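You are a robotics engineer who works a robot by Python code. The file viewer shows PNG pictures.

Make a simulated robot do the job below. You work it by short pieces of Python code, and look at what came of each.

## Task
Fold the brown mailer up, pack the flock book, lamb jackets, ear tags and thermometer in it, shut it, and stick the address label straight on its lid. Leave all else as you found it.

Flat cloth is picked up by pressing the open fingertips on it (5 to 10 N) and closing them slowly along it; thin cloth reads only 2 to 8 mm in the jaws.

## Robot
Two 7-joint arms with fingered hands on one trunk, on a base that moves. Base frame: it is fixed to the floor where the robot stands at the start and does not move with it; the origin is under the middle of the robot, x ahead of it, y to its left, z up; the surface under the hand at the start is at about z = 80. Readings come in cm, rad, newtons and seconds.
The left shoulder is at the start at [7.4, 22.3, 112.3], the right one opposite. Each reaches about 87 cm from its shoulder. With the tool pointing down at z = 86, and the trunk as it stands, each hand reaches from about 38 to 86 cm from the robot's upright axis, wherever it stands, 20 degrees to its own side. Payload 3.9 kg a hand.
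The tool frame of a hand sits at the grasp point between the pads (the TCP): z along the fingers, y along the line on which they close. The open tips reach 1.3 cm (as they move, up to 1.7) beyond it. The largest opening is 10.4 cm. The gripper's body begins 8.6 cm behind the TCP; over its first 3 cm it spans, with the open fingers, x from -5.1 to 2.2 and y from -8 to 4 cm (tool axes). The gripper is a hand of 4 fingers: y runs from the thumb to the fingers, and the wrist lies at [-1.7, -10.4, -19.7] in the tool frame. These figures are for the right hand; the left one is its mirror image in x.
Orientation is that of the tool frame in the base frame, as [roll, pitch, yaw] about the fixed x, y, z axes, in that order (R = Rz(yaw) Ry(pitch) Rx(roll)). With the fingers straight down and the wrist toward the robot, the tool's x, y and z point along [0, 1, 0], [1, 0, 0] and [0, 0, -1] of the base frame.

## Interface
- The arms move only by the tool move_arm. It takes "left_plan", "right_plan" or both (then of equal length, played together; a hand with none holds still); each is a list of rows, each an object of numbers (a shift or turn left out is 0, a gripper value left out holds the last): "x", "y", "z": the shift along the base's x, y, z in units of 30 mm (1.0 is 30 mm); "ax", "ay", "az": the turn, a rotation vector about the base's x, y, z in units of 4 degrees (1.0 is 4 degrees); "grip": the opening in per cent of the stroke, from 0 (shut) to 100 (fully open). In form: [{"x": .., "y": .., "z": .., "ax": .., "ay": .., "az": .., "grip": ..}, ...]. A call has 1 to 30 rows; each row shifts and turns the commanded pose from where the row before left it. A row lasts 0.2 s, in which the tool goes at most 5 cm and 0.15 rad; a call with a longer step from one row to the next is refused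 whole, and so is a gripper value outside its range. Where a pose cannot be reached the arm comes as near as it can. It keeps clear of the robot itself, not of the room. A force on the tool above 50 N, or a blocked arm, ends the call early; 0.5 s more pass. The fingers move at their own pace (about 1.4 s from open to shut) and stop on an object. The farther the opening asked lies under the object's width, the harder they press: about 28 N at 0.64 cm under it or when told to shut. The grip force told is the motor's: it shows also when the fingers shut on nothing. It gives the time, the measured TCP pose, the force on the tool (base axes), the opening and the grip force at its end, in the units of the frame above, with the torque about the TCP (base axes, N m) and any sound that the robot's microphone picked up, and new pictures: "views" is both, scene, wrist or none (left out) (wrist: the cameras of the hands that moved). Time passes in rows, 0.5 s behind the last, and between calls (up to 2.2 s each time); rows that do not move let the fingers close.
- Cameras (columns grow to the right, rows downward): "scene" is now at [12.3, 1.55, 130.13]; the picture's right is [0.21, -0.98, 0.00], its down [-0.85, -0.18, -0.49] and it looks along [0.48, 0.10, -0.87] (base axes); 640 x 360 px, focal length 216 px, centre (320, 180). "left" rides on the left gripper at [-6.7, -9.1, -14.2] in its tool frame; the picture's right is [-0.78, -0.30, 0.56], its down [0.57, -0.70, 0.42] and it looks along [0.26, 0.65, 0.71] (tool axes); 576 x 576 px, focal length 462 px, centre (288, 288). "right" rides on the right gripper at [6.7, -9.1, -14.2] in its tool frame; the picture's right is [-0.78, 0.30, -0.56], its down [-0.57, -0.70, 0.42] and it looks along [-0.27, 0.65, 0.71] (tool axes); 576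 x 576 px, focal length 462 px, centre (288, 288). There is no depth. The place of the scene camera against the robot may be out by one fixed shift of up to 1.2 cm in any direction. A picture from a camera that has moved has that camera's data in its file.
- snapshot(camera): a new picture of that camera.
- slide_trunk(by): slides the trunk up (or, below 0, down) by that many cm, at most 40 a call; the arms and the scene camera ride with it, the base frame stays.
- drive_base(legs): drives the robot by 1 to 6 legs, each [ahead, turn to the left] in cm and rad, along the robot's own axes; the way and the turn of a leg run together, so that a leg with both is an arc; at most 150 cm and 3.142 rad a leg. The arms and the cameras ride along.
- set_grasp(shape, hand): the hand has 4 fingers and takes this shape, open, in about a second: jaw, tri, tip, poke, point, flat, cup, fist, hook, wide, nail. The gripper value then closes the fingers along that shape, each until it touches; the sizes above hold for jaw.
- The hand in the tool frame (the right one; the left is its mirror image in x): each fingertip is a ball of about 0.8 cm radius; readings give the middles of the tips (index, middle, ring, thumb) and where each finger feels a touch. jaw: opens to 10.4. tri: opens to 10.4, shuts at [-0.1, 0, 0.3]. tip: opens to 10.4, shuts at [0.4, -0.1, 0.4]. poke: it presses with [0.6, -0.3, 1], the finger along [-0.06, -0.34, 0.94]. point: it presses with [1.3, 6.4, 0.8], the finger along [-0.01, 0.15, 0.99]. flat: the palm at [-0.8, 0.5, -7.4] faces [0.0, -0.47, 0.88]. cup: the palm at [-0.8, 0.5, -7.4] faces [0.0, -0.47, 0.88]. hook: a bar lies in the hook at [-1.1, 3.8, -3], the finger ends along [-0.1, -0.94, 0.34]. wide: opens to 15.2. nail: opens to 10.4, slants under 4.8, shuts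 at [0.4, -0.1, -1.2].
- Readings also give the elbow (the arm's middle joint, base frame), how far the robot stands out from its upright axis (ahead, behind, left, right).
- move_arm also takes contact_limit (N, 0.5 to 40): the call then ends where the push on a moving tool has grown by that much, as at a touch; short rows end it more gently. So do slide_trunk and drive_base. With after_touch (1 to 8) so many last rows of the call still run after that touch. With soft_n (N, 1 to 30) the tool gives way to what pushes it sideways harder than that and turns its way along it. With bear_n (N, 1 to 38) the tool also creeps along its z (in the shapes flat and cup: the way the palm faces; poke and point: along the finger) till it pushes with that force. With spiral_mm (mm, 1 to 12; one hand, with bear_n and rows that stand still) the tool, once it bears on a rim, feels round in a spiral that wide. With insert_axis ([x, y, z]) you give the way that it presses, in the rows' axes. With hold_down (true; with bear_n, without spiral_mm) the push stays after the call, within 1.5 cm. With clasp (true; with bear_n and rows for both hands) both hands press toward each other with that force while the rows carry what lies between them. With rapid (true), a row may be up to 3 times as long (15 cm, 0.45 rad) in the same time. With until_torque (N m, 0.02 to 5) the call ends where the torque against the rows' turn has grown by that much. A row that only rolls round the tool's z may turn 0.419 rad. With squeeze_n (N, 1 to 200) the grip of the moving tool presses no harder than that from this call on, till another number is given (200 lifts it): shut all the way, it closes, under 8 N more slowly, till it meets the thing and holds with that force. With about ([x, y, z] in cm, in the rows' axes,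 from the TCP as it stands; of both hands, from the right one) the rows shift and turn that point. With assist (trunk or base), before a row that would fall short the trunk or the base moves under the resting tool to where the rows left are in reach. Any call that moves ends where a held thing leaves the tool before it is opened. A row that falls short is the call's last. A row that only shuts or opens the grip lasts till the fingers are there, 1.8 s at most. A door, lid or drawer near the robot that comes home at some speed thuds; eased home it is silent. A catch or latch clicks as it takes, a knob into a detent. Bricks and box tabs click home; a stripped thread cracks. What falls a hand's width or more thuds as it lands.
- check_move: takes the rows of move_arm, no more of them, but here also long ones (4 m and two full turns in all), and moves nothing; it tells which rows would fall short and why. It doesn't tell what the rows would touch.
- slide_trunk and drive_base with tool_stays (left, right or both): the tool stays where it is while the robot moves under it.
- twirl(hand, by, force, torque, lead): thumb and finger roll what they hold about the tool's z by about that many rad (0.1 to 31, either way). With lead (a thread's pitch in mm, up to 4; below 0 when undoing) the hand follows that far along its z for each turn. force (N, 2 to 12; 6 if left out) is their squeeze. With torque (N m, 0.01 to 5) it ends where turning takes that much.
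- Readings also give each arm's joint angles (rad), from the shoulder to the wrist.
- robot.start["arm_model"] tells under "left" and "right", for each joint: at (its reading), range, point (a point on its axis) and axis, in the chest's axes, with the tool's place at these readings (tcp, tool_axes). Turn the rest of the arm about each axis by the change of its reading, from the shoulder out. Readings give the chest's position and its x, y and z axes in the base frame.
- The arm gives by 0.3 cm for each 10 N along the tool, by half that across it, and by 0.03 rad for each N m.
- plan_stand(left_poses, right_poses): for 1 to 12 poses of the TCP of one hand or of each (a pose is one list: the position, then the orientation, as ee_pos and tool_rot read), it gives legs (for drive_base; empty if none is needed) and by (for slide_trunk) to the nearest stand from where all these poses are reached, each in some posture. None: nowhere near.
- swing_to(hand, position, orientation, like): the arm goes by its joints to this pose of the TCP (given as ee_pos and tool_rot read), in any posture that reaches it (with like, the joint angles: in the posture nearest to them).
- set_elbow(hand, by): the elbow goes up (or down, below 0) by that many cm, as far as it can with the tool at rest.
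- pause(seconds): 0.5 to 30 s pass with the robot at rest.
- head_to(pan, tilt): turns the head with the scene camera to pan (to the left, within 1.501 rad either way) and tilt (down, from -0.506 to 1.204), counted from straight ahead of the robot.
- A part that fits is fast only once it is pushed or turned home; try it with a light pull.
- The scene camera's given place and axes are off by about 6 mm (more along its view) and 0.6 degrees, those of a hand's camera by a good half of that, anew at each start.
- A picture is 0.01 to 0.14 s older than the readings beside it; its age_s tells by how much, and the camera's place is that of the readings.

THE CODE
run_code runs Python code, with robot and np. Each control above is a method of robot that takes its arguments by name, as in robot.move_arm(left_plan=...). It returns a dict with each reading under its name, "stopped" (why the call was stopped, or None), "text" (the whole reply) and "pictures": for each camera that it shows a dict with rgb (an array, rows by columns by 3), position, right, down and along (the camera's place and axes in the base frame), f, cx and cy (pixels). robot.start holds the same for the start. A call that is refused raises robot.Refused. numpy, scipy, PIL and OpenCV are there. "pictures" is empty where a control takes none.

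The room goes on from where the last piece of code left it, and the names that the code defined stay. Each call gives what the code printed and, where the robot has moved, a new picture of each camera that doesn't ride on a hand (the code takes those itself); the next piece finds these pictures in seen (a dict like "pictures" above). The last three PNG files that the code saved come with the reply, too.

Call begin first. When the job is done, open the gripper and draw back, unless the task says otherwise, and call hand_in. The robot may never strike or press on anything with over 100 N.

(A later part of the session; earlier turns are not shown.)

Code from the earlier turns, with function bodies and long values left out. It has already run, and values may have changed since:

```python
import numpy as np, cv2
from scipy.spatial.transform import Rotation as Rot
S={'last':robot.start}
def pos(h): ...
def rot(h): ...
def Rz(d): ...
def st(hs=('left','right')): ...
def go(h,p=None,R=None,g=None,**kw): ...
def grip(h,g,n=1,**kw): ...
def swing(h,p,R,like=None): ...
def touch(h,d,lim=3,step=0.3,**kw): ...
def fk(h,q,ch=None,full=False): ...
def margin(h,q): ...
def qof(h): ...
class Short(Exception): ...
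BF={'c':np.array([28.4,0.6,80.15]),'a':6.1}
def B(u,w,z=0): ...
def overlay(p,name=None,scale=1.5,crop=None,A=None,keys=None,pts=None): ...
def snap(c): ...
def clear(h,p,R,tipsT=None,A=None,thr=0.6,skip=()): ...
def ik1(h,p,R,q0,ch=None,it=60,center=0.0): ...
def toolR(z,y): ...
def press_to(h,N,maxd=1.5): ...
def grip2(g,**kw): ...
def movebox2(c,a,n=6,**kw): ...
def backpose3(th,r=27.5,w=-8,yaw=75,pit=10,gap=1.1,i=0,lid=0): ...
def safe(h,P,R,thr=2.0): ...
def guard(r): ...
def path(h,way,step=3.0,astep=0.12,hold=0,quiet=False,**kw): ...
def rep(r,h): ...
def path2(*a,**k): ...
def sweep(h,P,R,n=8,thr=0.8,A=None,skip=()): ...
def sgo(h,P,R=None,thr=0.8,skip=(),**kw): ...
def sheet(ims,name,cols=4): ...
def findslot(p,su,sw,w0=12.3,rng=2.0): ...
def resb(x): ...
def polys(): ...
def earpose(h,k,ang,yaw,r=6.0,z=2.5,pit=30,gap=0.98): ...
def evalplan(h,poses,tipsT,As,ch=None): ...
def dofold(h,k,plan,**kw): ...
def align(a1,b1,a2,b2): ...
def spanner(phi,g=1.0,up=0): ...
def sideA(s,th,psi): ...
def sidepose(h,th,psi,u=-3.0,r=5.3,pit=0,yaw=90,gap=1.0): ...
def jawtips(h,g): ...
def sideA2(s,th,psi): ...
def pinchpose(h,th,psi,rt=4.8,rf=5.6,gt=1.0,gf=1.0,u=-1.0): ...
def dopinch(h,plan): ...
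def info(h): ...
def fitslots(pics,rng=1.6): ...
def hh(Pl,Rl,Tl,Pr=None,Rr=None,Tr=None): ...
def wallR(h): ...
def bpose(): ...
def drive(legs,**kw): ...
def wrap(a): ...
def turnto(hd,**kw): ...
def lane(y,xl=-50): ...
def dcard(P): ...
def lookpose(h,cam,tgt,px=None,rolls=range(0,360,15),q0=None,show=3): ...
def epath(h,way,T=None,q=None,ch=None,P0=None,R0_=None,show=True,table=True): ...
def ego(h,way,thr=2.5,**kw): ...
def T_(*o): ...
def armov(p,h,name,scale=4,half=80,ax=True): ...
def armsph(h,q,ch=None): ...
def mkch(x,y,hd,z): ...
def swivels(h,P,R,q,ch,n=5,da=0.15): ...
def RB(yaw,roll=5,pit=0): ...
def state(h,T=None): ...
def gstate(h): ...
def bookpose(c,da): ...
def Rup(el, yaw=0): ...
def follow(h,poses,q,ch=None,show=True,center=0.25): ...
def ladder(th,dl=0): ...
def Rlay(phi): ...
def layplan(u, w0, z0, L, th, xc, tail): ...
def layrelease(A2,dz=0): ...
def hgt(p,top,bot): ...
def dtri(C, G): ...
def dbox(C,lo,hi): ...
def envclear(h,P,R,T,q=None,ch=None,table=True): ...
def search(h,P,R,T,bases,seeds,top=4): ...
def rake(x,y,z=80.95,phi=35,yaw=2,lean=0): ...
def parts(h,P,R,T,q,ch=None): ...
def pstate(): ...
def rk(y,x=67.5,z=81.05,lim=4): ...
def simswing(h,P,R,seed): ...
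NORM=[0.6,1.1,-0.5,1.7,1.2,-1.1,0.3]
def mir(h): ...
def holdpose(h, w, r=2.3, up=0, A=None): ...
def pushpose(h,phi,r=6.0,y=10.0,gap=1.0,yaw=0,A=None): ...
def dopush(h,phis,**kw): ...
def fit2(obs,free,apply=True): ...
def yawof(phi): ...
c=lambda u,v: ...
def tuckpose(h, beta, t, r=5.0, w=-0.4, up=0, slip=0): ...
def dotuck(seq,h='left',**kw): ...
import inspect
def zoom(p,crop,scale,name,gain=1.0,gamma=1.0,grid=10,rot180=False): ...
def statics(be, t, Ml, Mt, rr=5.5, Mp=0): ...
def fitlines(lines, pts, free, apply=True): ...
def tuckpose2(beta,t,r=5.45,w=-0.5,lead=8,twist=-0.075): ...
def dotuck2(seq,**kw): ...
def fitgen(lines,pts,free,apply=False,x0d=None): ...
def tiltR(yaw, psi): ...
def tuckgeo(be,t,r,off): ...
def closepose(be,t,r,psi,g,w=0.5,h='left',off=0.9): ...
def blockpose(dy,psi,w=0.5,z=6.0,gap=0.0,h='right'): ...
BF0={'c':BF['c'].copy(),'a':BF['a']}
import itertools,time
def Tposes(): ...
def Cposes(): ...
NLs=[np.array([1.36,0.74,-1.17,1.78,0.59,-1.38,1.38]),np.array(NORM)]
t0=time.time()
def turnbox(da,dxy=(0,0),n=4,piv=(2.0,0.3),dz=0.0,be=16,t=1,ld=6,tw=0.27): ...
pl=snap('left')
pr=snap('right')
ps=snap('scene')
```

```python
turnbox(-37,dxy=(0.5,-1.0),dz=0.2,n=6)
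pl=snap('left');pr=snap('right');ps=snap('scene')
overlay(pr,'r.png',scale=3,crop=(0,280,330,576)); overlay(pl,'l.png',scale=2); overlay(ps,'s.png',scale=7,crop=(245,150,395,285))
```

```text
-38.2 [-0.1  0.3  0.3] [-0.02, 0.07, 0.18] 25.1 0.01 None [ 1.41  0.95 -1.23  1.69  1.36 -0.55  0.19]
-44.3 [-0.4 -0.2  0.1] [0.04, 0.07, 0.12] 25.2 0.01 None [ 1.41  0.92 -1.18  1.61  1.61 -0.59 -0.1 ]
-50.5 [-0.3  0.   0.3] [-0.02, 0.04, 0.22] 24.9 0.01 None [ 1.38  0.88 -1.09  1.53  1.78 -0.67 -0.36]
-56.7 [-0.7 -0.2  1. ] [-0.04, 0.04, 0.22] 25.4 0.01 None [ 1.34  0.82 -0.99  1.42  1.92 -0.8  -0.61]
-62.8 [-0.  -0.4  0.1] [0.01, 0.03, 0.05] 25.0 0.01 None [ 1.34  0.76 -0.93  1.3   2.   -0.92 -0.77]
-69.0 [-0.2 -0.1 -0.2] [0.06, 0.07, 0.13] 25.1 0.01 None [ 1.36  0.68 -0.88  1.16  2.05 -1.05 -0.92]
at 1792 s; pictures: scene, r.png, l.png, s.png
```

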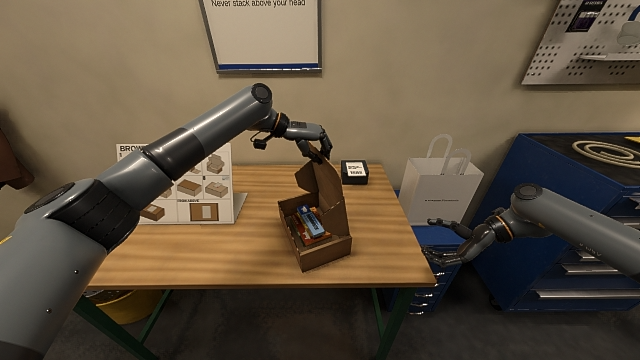

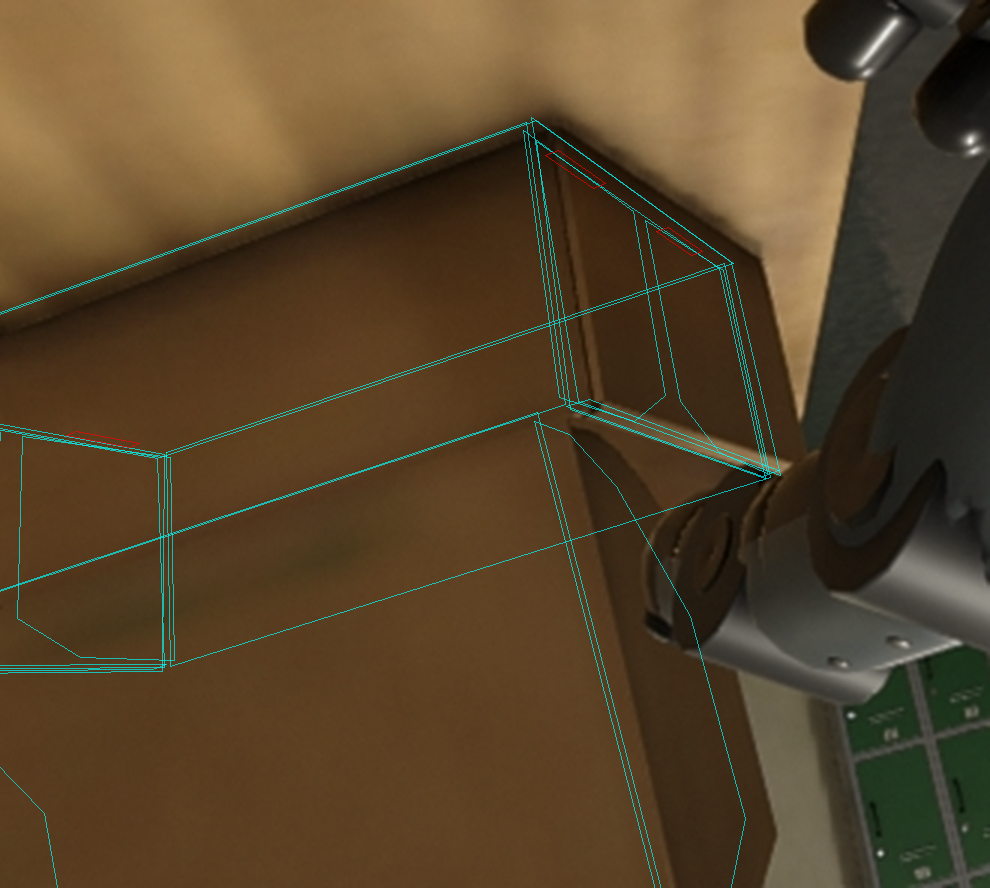

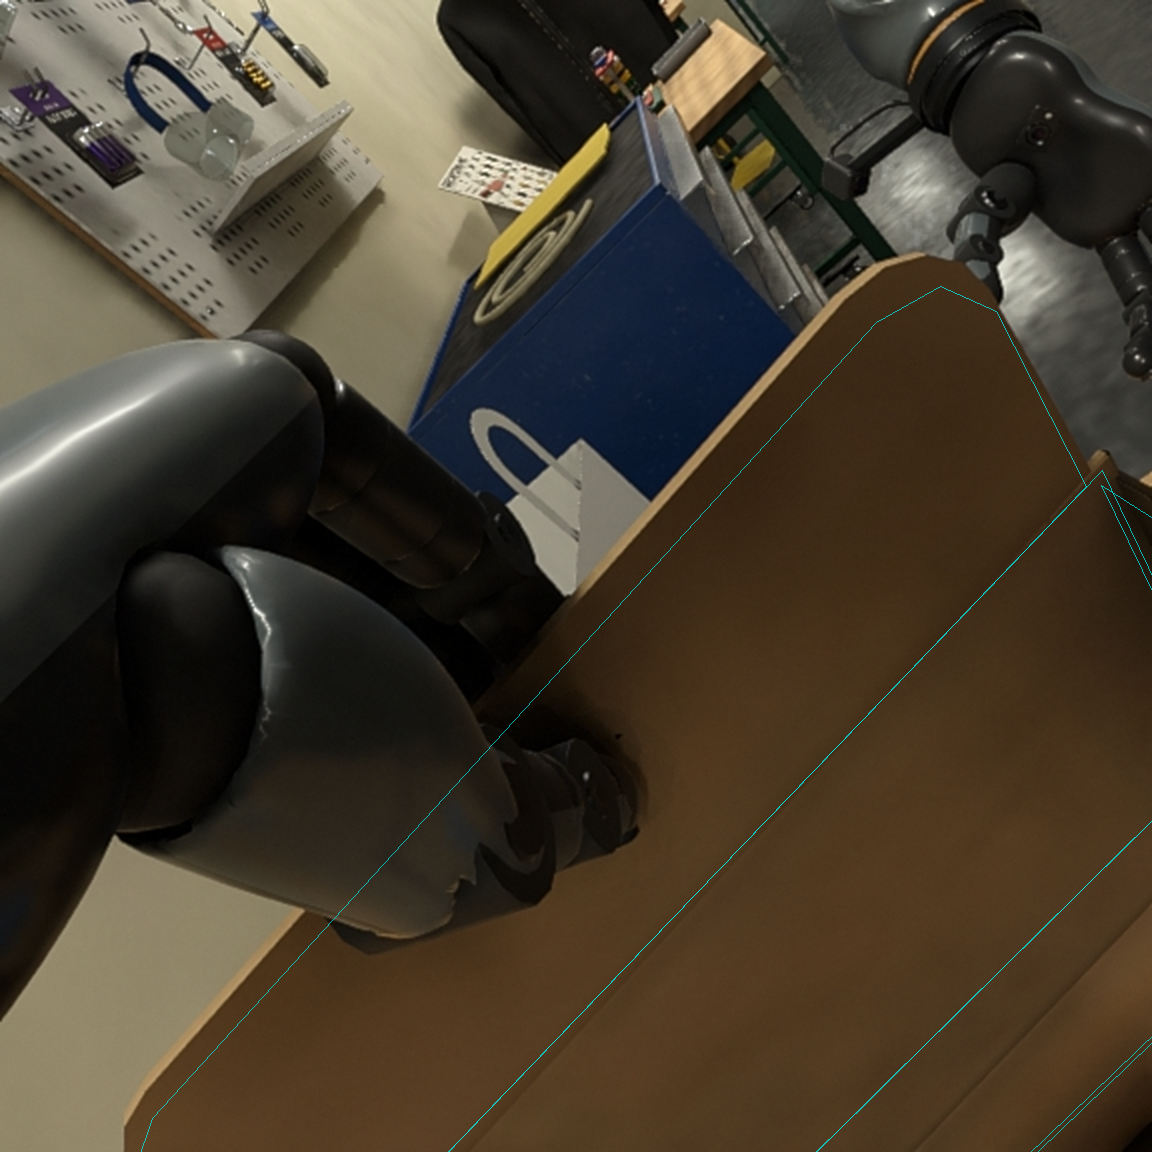

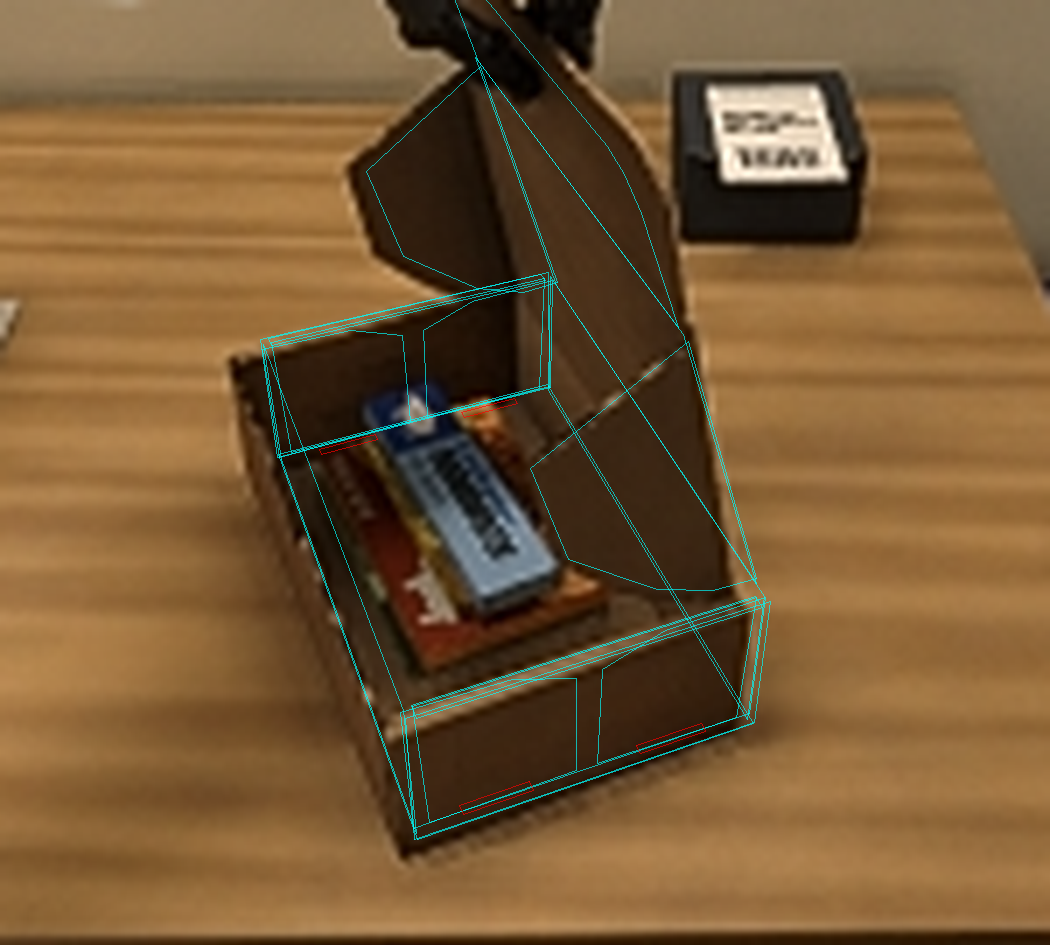

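```python
P,R=tuckpose2(16,1,r=5.25,lead=4,twist=0.08);go('left',P+[0,0,0.05],R,step=0.5,astep=0.04,hold=3,quiet=True)
try: grip('left',35)
except Short as e: print('short',e)
go('left',pos('left')-rot('left')[:,2]*6,step=1.5,hold=2,quiet=True)
pl=snap('left');pr=snap('right');ps=snap('scene')
zoom(pr,(0,280,330,576),3.5,'r.png',gamma=0.6)
zoom(ps,(265,130,375,285),7,'s.png',gamma=0.6)
zoom(pl,(0,0,576,576),2,'l.png',gamma=0.6,grid=20)
print(st('left') if False else pos('left'),qof('left'))
```

```text
L p [ 35.62  -6.61 109.07] rpy [158.7  -1.5  16.5] F [-0.19, 0.22, 1.16] op 3.6 gf 0.1 mg 0.85  
[ 34.91  -4.51 114.65] [ 1.44  0.83 -0.93  1.31  2.04 -0.99 -0.61]
at 1797 s; pictures: scene, r.png, s.png, l.png
```

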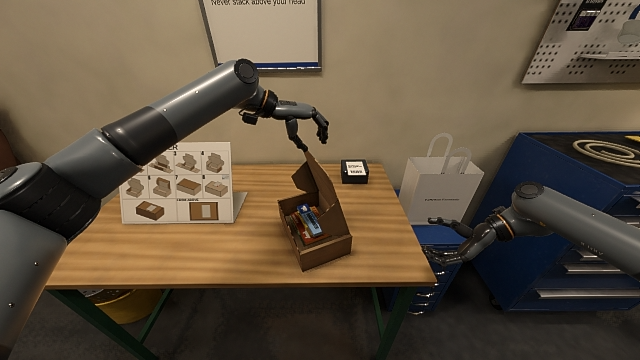

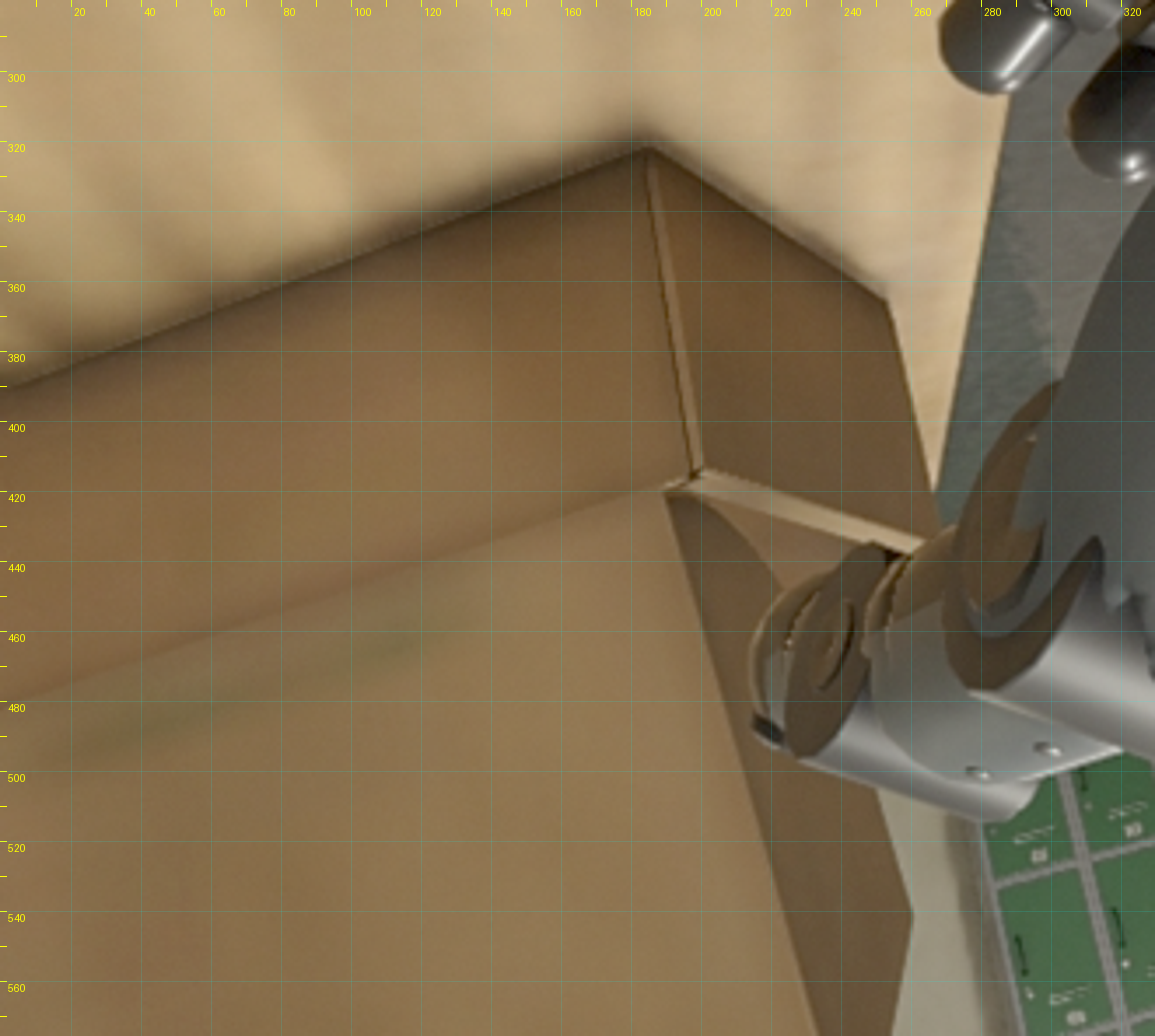

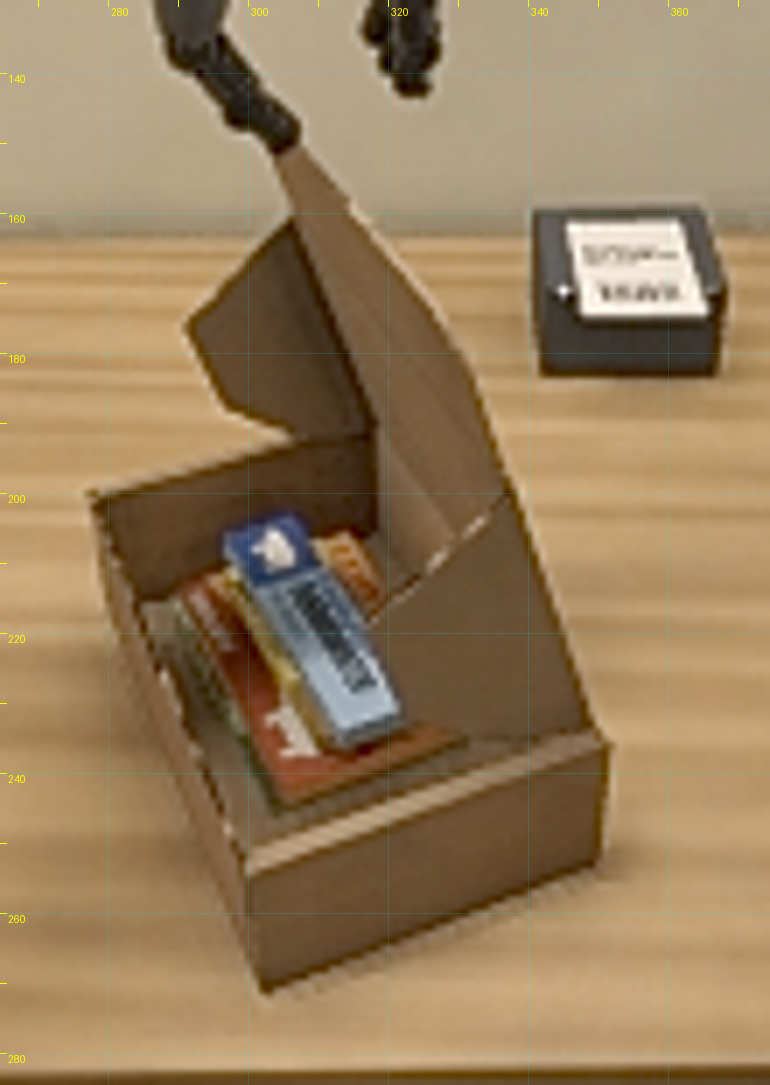

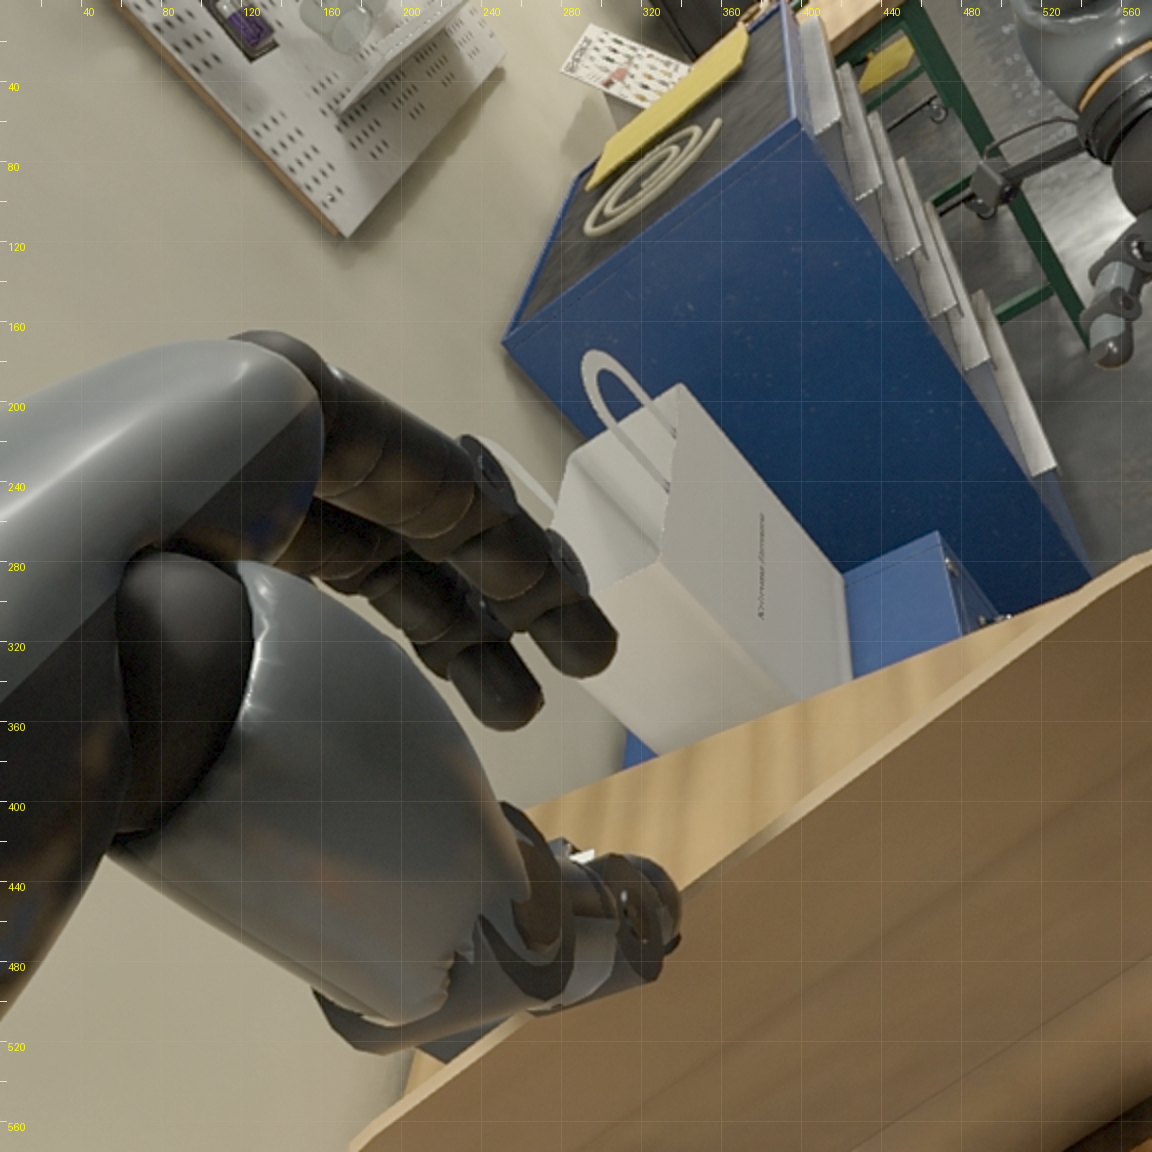

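```python
obs=[(pr,185.5,321.5,'r1',(-0.1,8.15,-0.15)),(pr,253.5,366,'r1',(-0.1,-8.15,-0.15)),(pr,200.5,413.5,'r1',(8.4,8.15,-0.15)),
(ps,302.3,271.3,'r1',(-0.1,-8.15,-0.15)),(ps,350,253,'r1',(-0.1,8.15,-0.15)),(ps,351.5,236,'r1',(8.4,8.15,-0.15)),(ps,299.7,254.5,'r1',(8.4,-8.15,-0.15)),
(ps,277.3,199.8,'l1',(8.4,8.15,-0.15)),(ps,337.3,199.5,'lid',(15.85,-11.8,0)),(ps,306.3,160.5,'lid',(15.85,11.6,0.1))]
L=[(pr,[(0,391),(100,354)],'b',(-0.1,-8,-0.15),(-0.1,8,-0.15)),(pr,[(190,420),(233.5,575)],'lid',(1,-11.85,-0.15),(10,-11.85,-0.15)),
(pl,[(345,444),(560,282),(190,562)],'t',(7.7,-5,0.0),(7.7,5,0.0))]
fitgen(L,obs,['cx','cy','a','lid','t'],apply=True)
overlay(pr,'r.png',scale=3,crop=(0,280,330,576)); overlay(pl,'l.png',scale=2); overlay(ps,'s.png',scale=7,crop=(245,130,395,285))
for bx,by in [(-27,-9),(-24,-10)]:
  ch=mkch(bx,by,0,118.5)
  for dy,psi in [(-50,35),(-40,40),(-35,45),(-60,40)]:
    P,R=blockpose(dy,psi,w=0.5);q,e=ik1('right',P,R,np.array(NORM),ch,center=0.3)
    print(bx,dy,psi,P,q,'%.3f %.2f'%(e,margin('right',q)),envclear('right',P,R,jawtips('right',0),q,ch)['table'],clear('right',P,R,jawtips('right',0),A={'lid':1},thr=2))
```

```text
{'cx': 34.46, 'cy': -3.06, 'a': -66.88, 'lid': 20.09, 't': -3.05} res [ 0.8 -0.3  0.1  0.1  2.4  1.9 -0.2  1.7  0.2  1.5  0.9  0.7  0.9  0.7  0.  -0.3 -0.2  0.1 -0.7 -0.7  0.1 -0.8 -3.1 -0.4  0.3  0.1 -0.5]
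-27 -50 35 [ 38.77 -12.45  85.99] [ 0.57  0.56 -0.52  1.45  1.66 -0.7  -0.96] 0.000 0.96 (4.3, 'thT') idxD/lid:-0.7 idxD/b:-0.7 idxP/lid:-0.7 idxT/b:-0.1 midD/lid:0.7 midD/b:0.7 idxK/lid:0.8 midP/lid:0.9 idxP/b:1.2 midT/b:1.3 thT/b:1.4 idxT/lid:1.5 midP/b:2.0
-27 -40 40 [ 38.97 -12.37  85.91] [ 0.62  0.41 -0.32  1.2   1.8  -1.02 -1.29] 0.000 0.81 (4.2, 'thT') idxD/lid:-0.6 idxD/b:-0.6 idxP/lid:-0.3 idxT/b:-0.1 midD/lid:0.6 midD/b:0.6 midP/lid:1.0 midT/b:1.1 idxP/b:1.3 thT/b:1.4 idxT/lid:1.5 idxK/lid:1.7 ringD/lid:1.9 ringD/b:1.9
-27 -35 45 [ 39.06 -12.31  85.84] [ 0.69  0.33 -0.22  0.99  1.86 -1.19 -1.47] 0.000 0.73 (4.1, 'thT') idxD/lid:-0.5 idxD/b:-0.5 idxT/b:-0.1 idxP/lid:0.0 midD/lid:0.6 midD/b:0.6 midT/b:1.0 midP/lid:1.2 thT/b:1.4 idxP/b:1.4 idxT/lid:1.5 ringD/lid:1.8 ringD/b:1.8
-27 -60 40 [ 38.58 -12.46  85.91] [ 0.55  0.71 -0.73  1.6   1.65 -0.31 -0.79] 0.000 0.91 (4.2, 'thT') idxD/lid:-0.6 idxD/b:-0.6 idxP/lid:-0.5 idxT/b:-0.1 idxK/lid:0.6 midD/lid:1.1 midD/b:1.1 thT/b:1.2 idxP/b:1.2 midP/lid:1.3 idxT/lid:1.5 midT/b:1.5
-24 -50 35 [ 38.77 -12.45  85.99] [ 0.52  0.64 -0.6   1.61  1.63 -0.61 -0.86] 0.000 0.91 (4.3, 'thT') idxD/lid:-0.7 idxD/b:-0.7 idxP/lid:-0.7 idxT/b:-0.1 midD/lid:0.7 midD/b:0.7 idxK/lid:0.8 midP/lid:0.9 idxP/b:1.2 midT/b:1.3 thT/b:1.4 idxT/lid:1.5 midP/b:2.0
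-24 -40 40 [ 38.97 -12.37  85.91] [ 0.53  0.45 -0.37  1.38  1.78 -0.95 -1.21] 0.000 0.86 (4.2, 'thT') idxD/lid:-0.6 idxD/b:-0.6 idxP/lid:-0.3 idxT/b:-0.1 midD/lid:0.6 midD/b:0.6 midP/lid:1.0 midT/b:1.1 idxP/b:1.3 thT/b:1.4 idxT/lid:1.5 idxK/lid:1.7 ringD/lid:1.9 ringD/b:1.9
-24 -35 45 [ 39.06 -12.31  85.84] [ 0.57  0.37 -0.27  1.21  1.86 -1.12 -1.38] 0.000 0.77 (4.1, 'thT') idxD/lid:-0.5 idxD/b:-0.5 idxT/b:-0.1 idxP/lid:0.0 midD/lid:0.6 midD/b:0.6 midT/b:1.0 midP/lid:1.2 thT/b:1.4 idxP/b:1.4 idxT/lid:1.5 ringD/lid:1.8 ringD/b:1.8
-24 -60 40 [ 38.58 -12.46  85.91] [ 0.62  0.85 -0.98  1.73  1.39 -0.08 -0.41] 0.000 0.78 (4.2, 'thT') idxD/lid:-0.6 idxD/b:-0.6 idxP/lid:-0.5 idxT/b:-0.1 idxK/lid:0.6 midD/lid:1.1 midD/b:1.1 thT/b:1.2 idxP/b:1.2 midP/lid:1.3 idxT/lid:1.5 midT/b:1.5
at 1797 s; pictures: r.png, l.png, s.png
```

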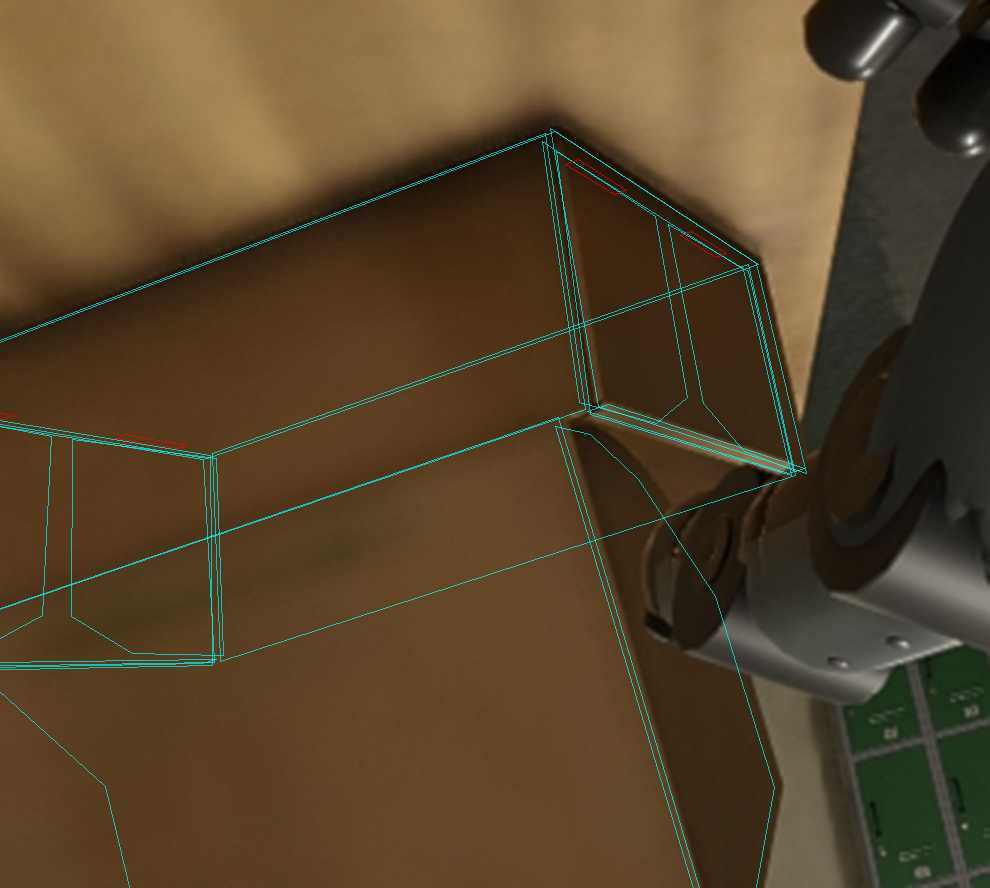

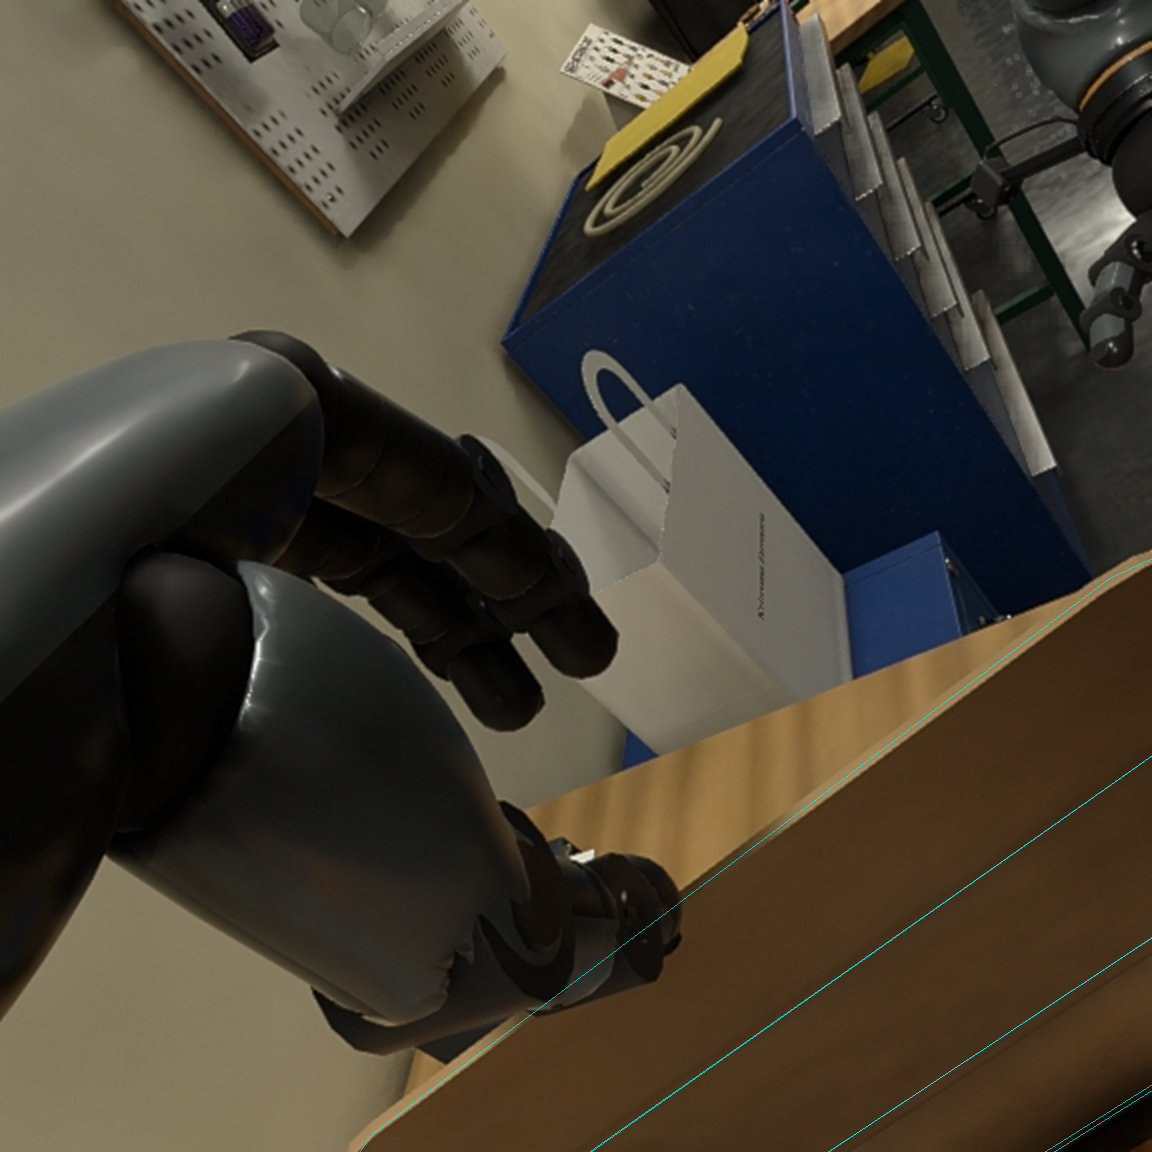

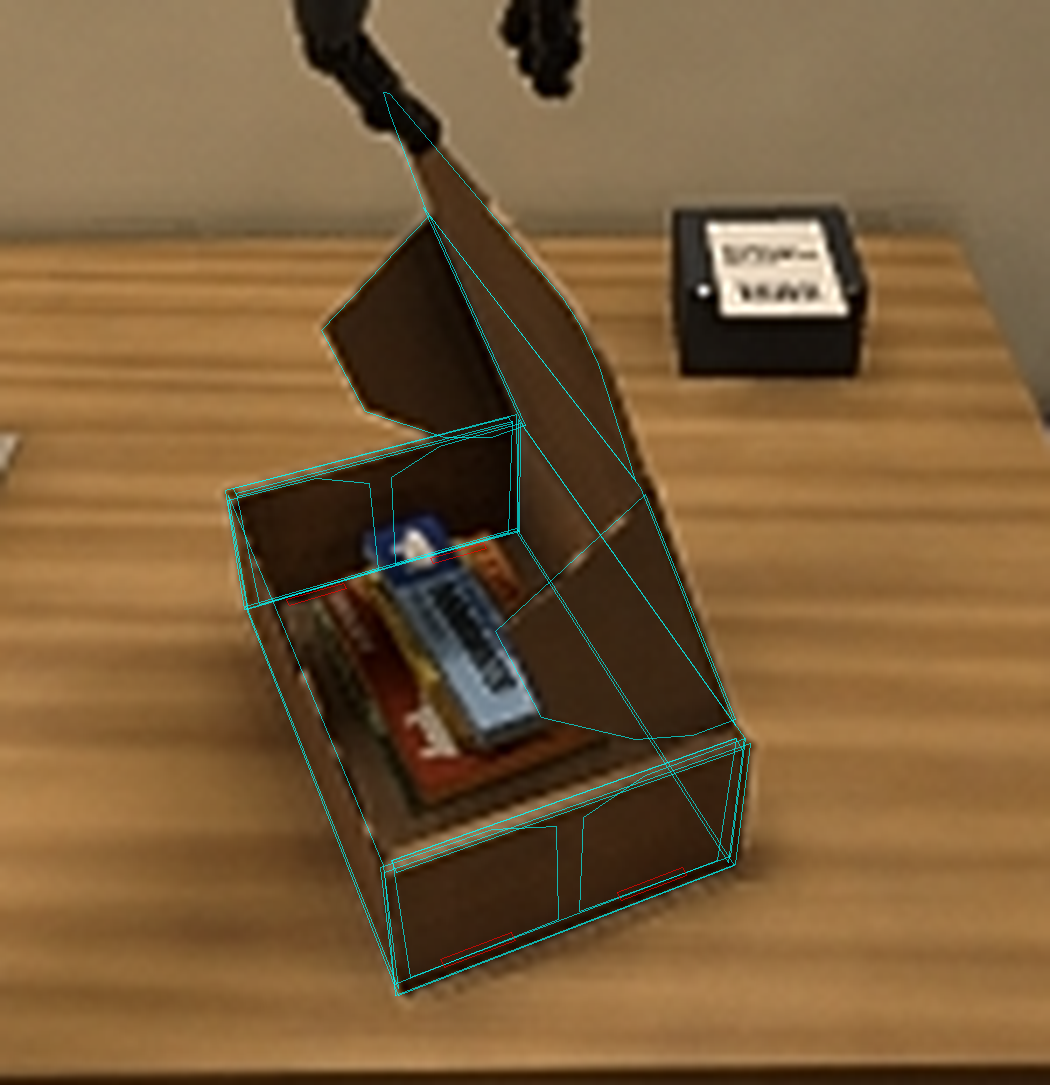

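```python
def blockpose(dy=-42,psi=42,w=0.5,z=6.6,gap=0.0,h='right'):
    R=tiltR(BF['a']+180+dy,psi);c=np.array([0.84,2.63,-1.22])
    return B(8.3+z*0.017+1.05+gap,w,z)-R@c,R
ch=mkch(-26.4,-5.5,0,118.5)
P,R=blockpose();qB,e=ik1('right',P,R,np.array(NORM),ch,center=0.3)
print(P,qB,e,envclear('right',P,R,jawtips('right',0),qB,ch),clear('right',P,R,jawtips('right',0),A={'lid':1},thr=1.2))
TPs=Tposes();CPs=Cposes()
q,e=ik1('left',*TPs[0],qof('left'),ch,center=0.3);print(follow('left',TPs,q,ch))
q,e=ik1('left',*CPs[0],qof('left'),ch,center=0.3);print(follow('left',CPs,q,ch))
Pa,Ra=blockpose(gap=6);Pa=Pa+[-7,0,12]
q1=simswing('right',Pa,Ra,qB);print(Pa)
q0=qof('right')
for s in np.linspace(0,1,9):
    Pq,Rq=fk('right',q0+(q1-q0)*s);print(np.round(Pq,1),clear('right',Pq,Rq,jawtips('right',60),thr=5))
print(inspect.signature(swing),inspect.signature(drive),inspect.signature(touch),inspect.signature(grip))
```

```text
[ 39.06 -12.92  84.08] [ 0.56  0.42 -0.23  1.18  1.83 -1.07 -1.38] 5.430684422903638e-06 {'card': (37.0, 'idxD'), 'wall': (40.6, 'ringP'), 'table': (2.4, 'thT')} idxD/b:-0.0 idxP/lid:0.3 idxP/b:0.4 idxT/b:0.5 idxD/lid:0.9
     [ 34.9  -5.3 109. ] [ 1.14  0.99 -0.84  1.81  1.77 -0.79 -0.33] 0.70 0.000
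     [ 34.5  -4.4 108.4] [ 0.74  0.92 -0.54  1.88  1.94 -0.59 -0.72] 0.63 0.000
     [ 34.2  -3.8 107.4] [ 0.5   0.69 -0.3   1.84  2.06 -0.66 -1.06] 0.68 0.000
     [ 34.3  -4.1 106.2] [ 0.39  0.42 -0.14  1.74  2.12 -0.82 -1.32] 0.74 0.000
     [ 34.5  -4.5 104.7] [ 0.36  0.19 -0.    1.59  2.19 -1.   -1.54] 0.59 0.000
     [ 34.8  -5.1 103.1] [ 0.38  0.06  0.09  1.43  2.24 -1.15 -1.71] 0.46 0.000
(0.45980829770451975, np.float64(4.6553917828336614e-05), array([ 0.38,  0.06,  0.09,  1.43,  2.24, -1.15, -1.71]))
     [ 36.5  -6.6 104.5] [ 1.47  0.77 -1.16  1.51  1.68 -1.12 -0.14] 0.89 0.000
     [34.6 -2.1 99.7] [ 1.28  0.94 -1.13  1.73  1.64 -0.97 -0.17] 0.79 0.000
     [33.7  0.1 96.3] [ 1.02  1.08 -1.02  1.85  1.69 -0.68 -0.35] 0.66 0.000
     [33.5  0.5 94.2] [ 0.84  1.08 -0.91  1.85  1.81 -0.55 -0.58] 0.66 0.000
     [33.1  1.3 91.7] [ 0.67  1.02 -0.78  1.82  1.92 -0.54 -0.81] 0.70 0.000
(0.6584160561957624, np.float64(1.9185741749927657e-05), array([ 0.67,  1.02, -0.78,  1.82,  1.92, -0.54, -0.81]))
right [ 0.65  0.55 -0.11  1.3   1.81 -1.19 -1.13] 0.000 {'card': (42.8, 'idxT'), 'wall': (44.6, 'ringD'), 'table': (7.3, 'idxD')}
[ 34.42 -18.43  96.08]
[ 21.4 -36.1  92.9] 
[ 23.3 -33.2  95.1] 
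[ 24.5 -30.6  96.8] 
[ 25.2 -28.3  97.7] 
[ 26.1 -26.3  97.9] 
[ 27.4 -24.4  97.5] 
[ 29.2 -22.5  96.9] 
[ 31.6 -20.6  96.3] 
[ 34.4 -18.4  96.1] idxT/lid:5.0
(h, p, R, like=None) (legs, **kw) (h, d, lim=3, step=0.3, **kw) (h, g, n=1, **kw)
at 1797 s; pictures: none, as the robot has not moved
```

```python
go('left',pos('left')+[-7,1,3],step=2,quiet=True)
go('right',pos('right')+[-6,0,4],step=2,g=0,quiet=True)
drive([[7,0]]);print(bpose())
Pa,Ra=blockpose(gap=6);Pa=Pa+[-3,0,10]
q1=simswing('right',Pa,Ra,qB)
swing('right',Pa,Ra,like=[float(v) for v in q1]);print(qof('right'),S['last']['right_opening'])
P,R=blockpose(gap=2.5)
sgo('right',P,R,step=1.5,hold=2)
pl=snap('left');pr=snap('right');ps=snap('scene')
overlay(pr,'r.png',scale=2); overlay(ps,'s.png',scale=6,crop=(245,120,415,300))
```

```text
base [-26.33  -5.43   0.01] None []
[-26.33  -5.43   0.01]
right [ 0.52  0.56 -0.1   1.44  1.81 -1.16 -1.12] 0.000 {'card': (41.6, 'idxT'), 'wall': (40.6, 'ringD'), 'table': (10.4, 'thT')}
R p [ 38.43 -18.58  94.11] rpy [137.9  -0.1 161.1] F [0.1, -0.1, -1.4] op 0.0 gf 27.8 mg 0.85  
[ 0.52  0.56 -0.1   1.44  1.81 -1.16 -1.11] 0.0
R p [ 40.07 -14.99  84.05] rpy [138.   -0.1 161. ] F [0.26, -0.07, -0.13] op 0.0 gf 28.0 mg 0.80
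at 1808 s; pictures: scene, r.png, s.png
```

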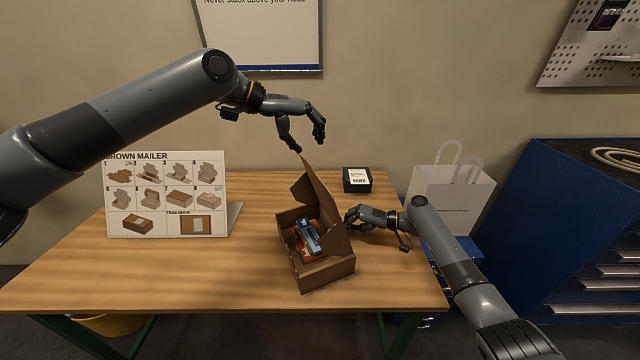

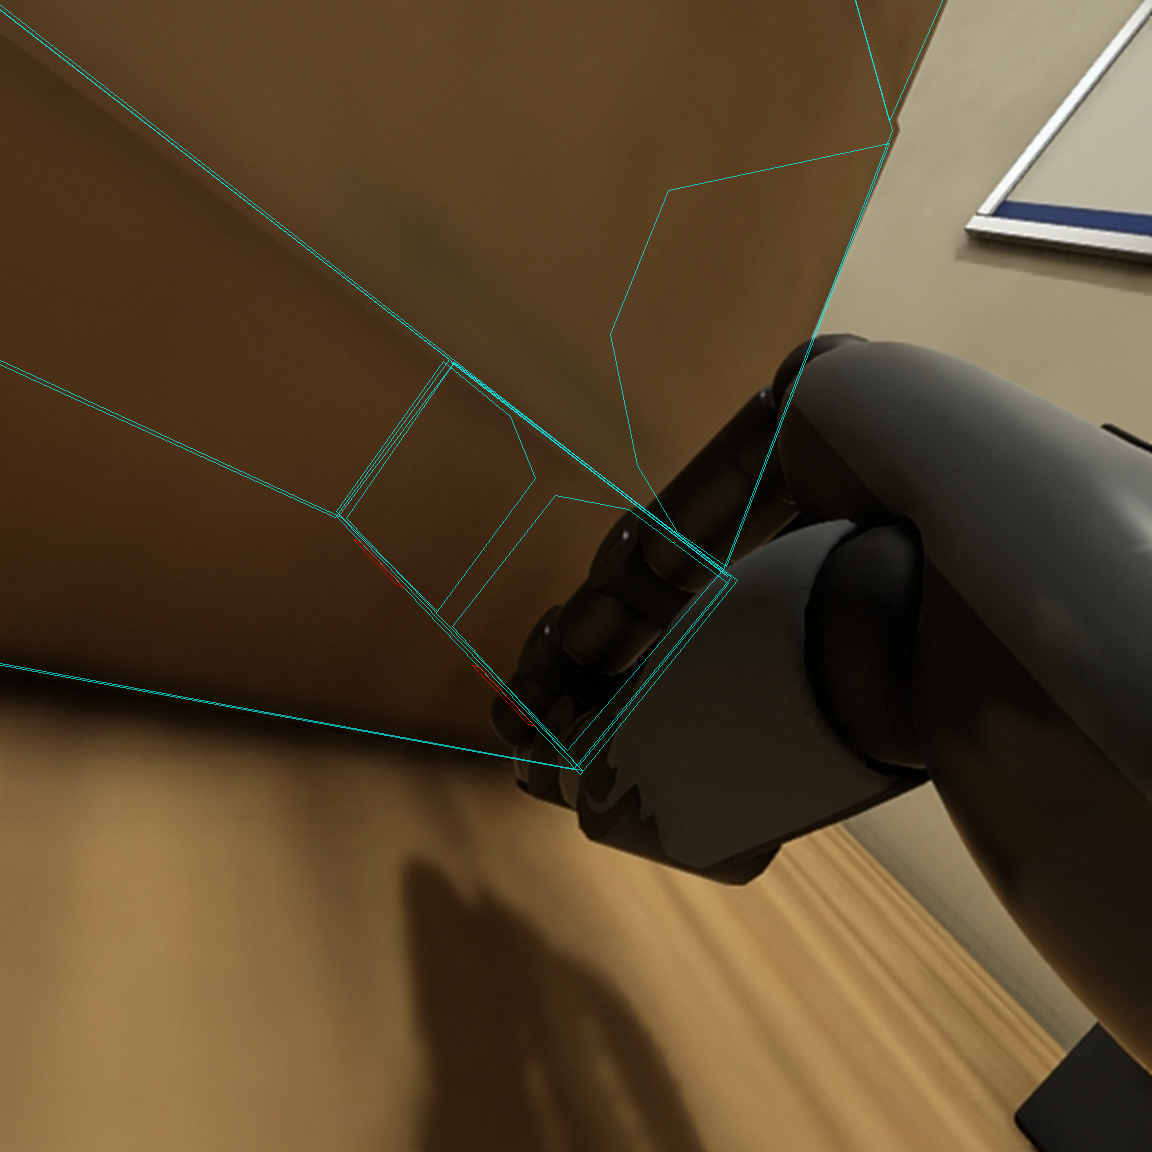

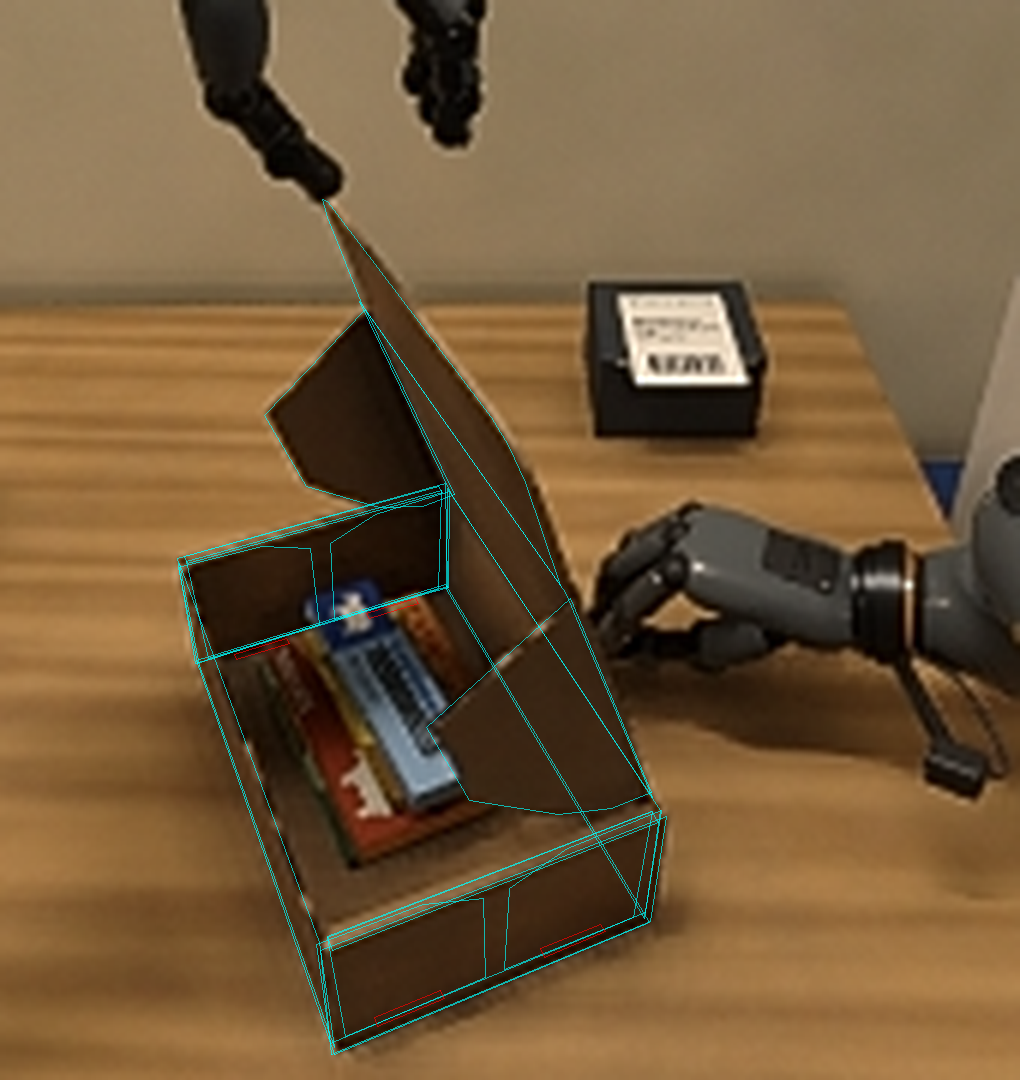

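```python
for gp in (0.6,0.2,-0.2):
    P,R=blockpose(gap=gp);go('right',P,R,step=0.3,hold=3,quiet=True);print(gp,np.array(S['last']['right_mean force'])@Rz(BF['a']),S['last'].get('right_touch'))
pr=snap('right');ps=snap('scene')
overlay(pr,'r.png',scale=2); overlay(ps,'s.png',scale=6,crop=(245,120,415,300))
P,R=tuckpose2(19,-2,r=5.25,w=0.5,lead=4,twist=0.075)
go('left',P-R[:,2]*5,R,g=30,step=1.5,hold=2)
pl=snap('left');overlay(pl,'l.png',scale=2)
```

```text
0.6 [ 0.46 -0.05 -0.02] None
0.2 [-0.14  0.26  0.04] None
-0.2 [-0.19 -0.16  0.06] None
L p [ 34.75  -2.53 113.42] rpy [158.9  -1.6  18.9] F [-0.25, 0.11, 0.07] op 3.15 gf 0.0 mg 0.76
at 1817 s; pictures: scene, r.png, s.png, l.png
```

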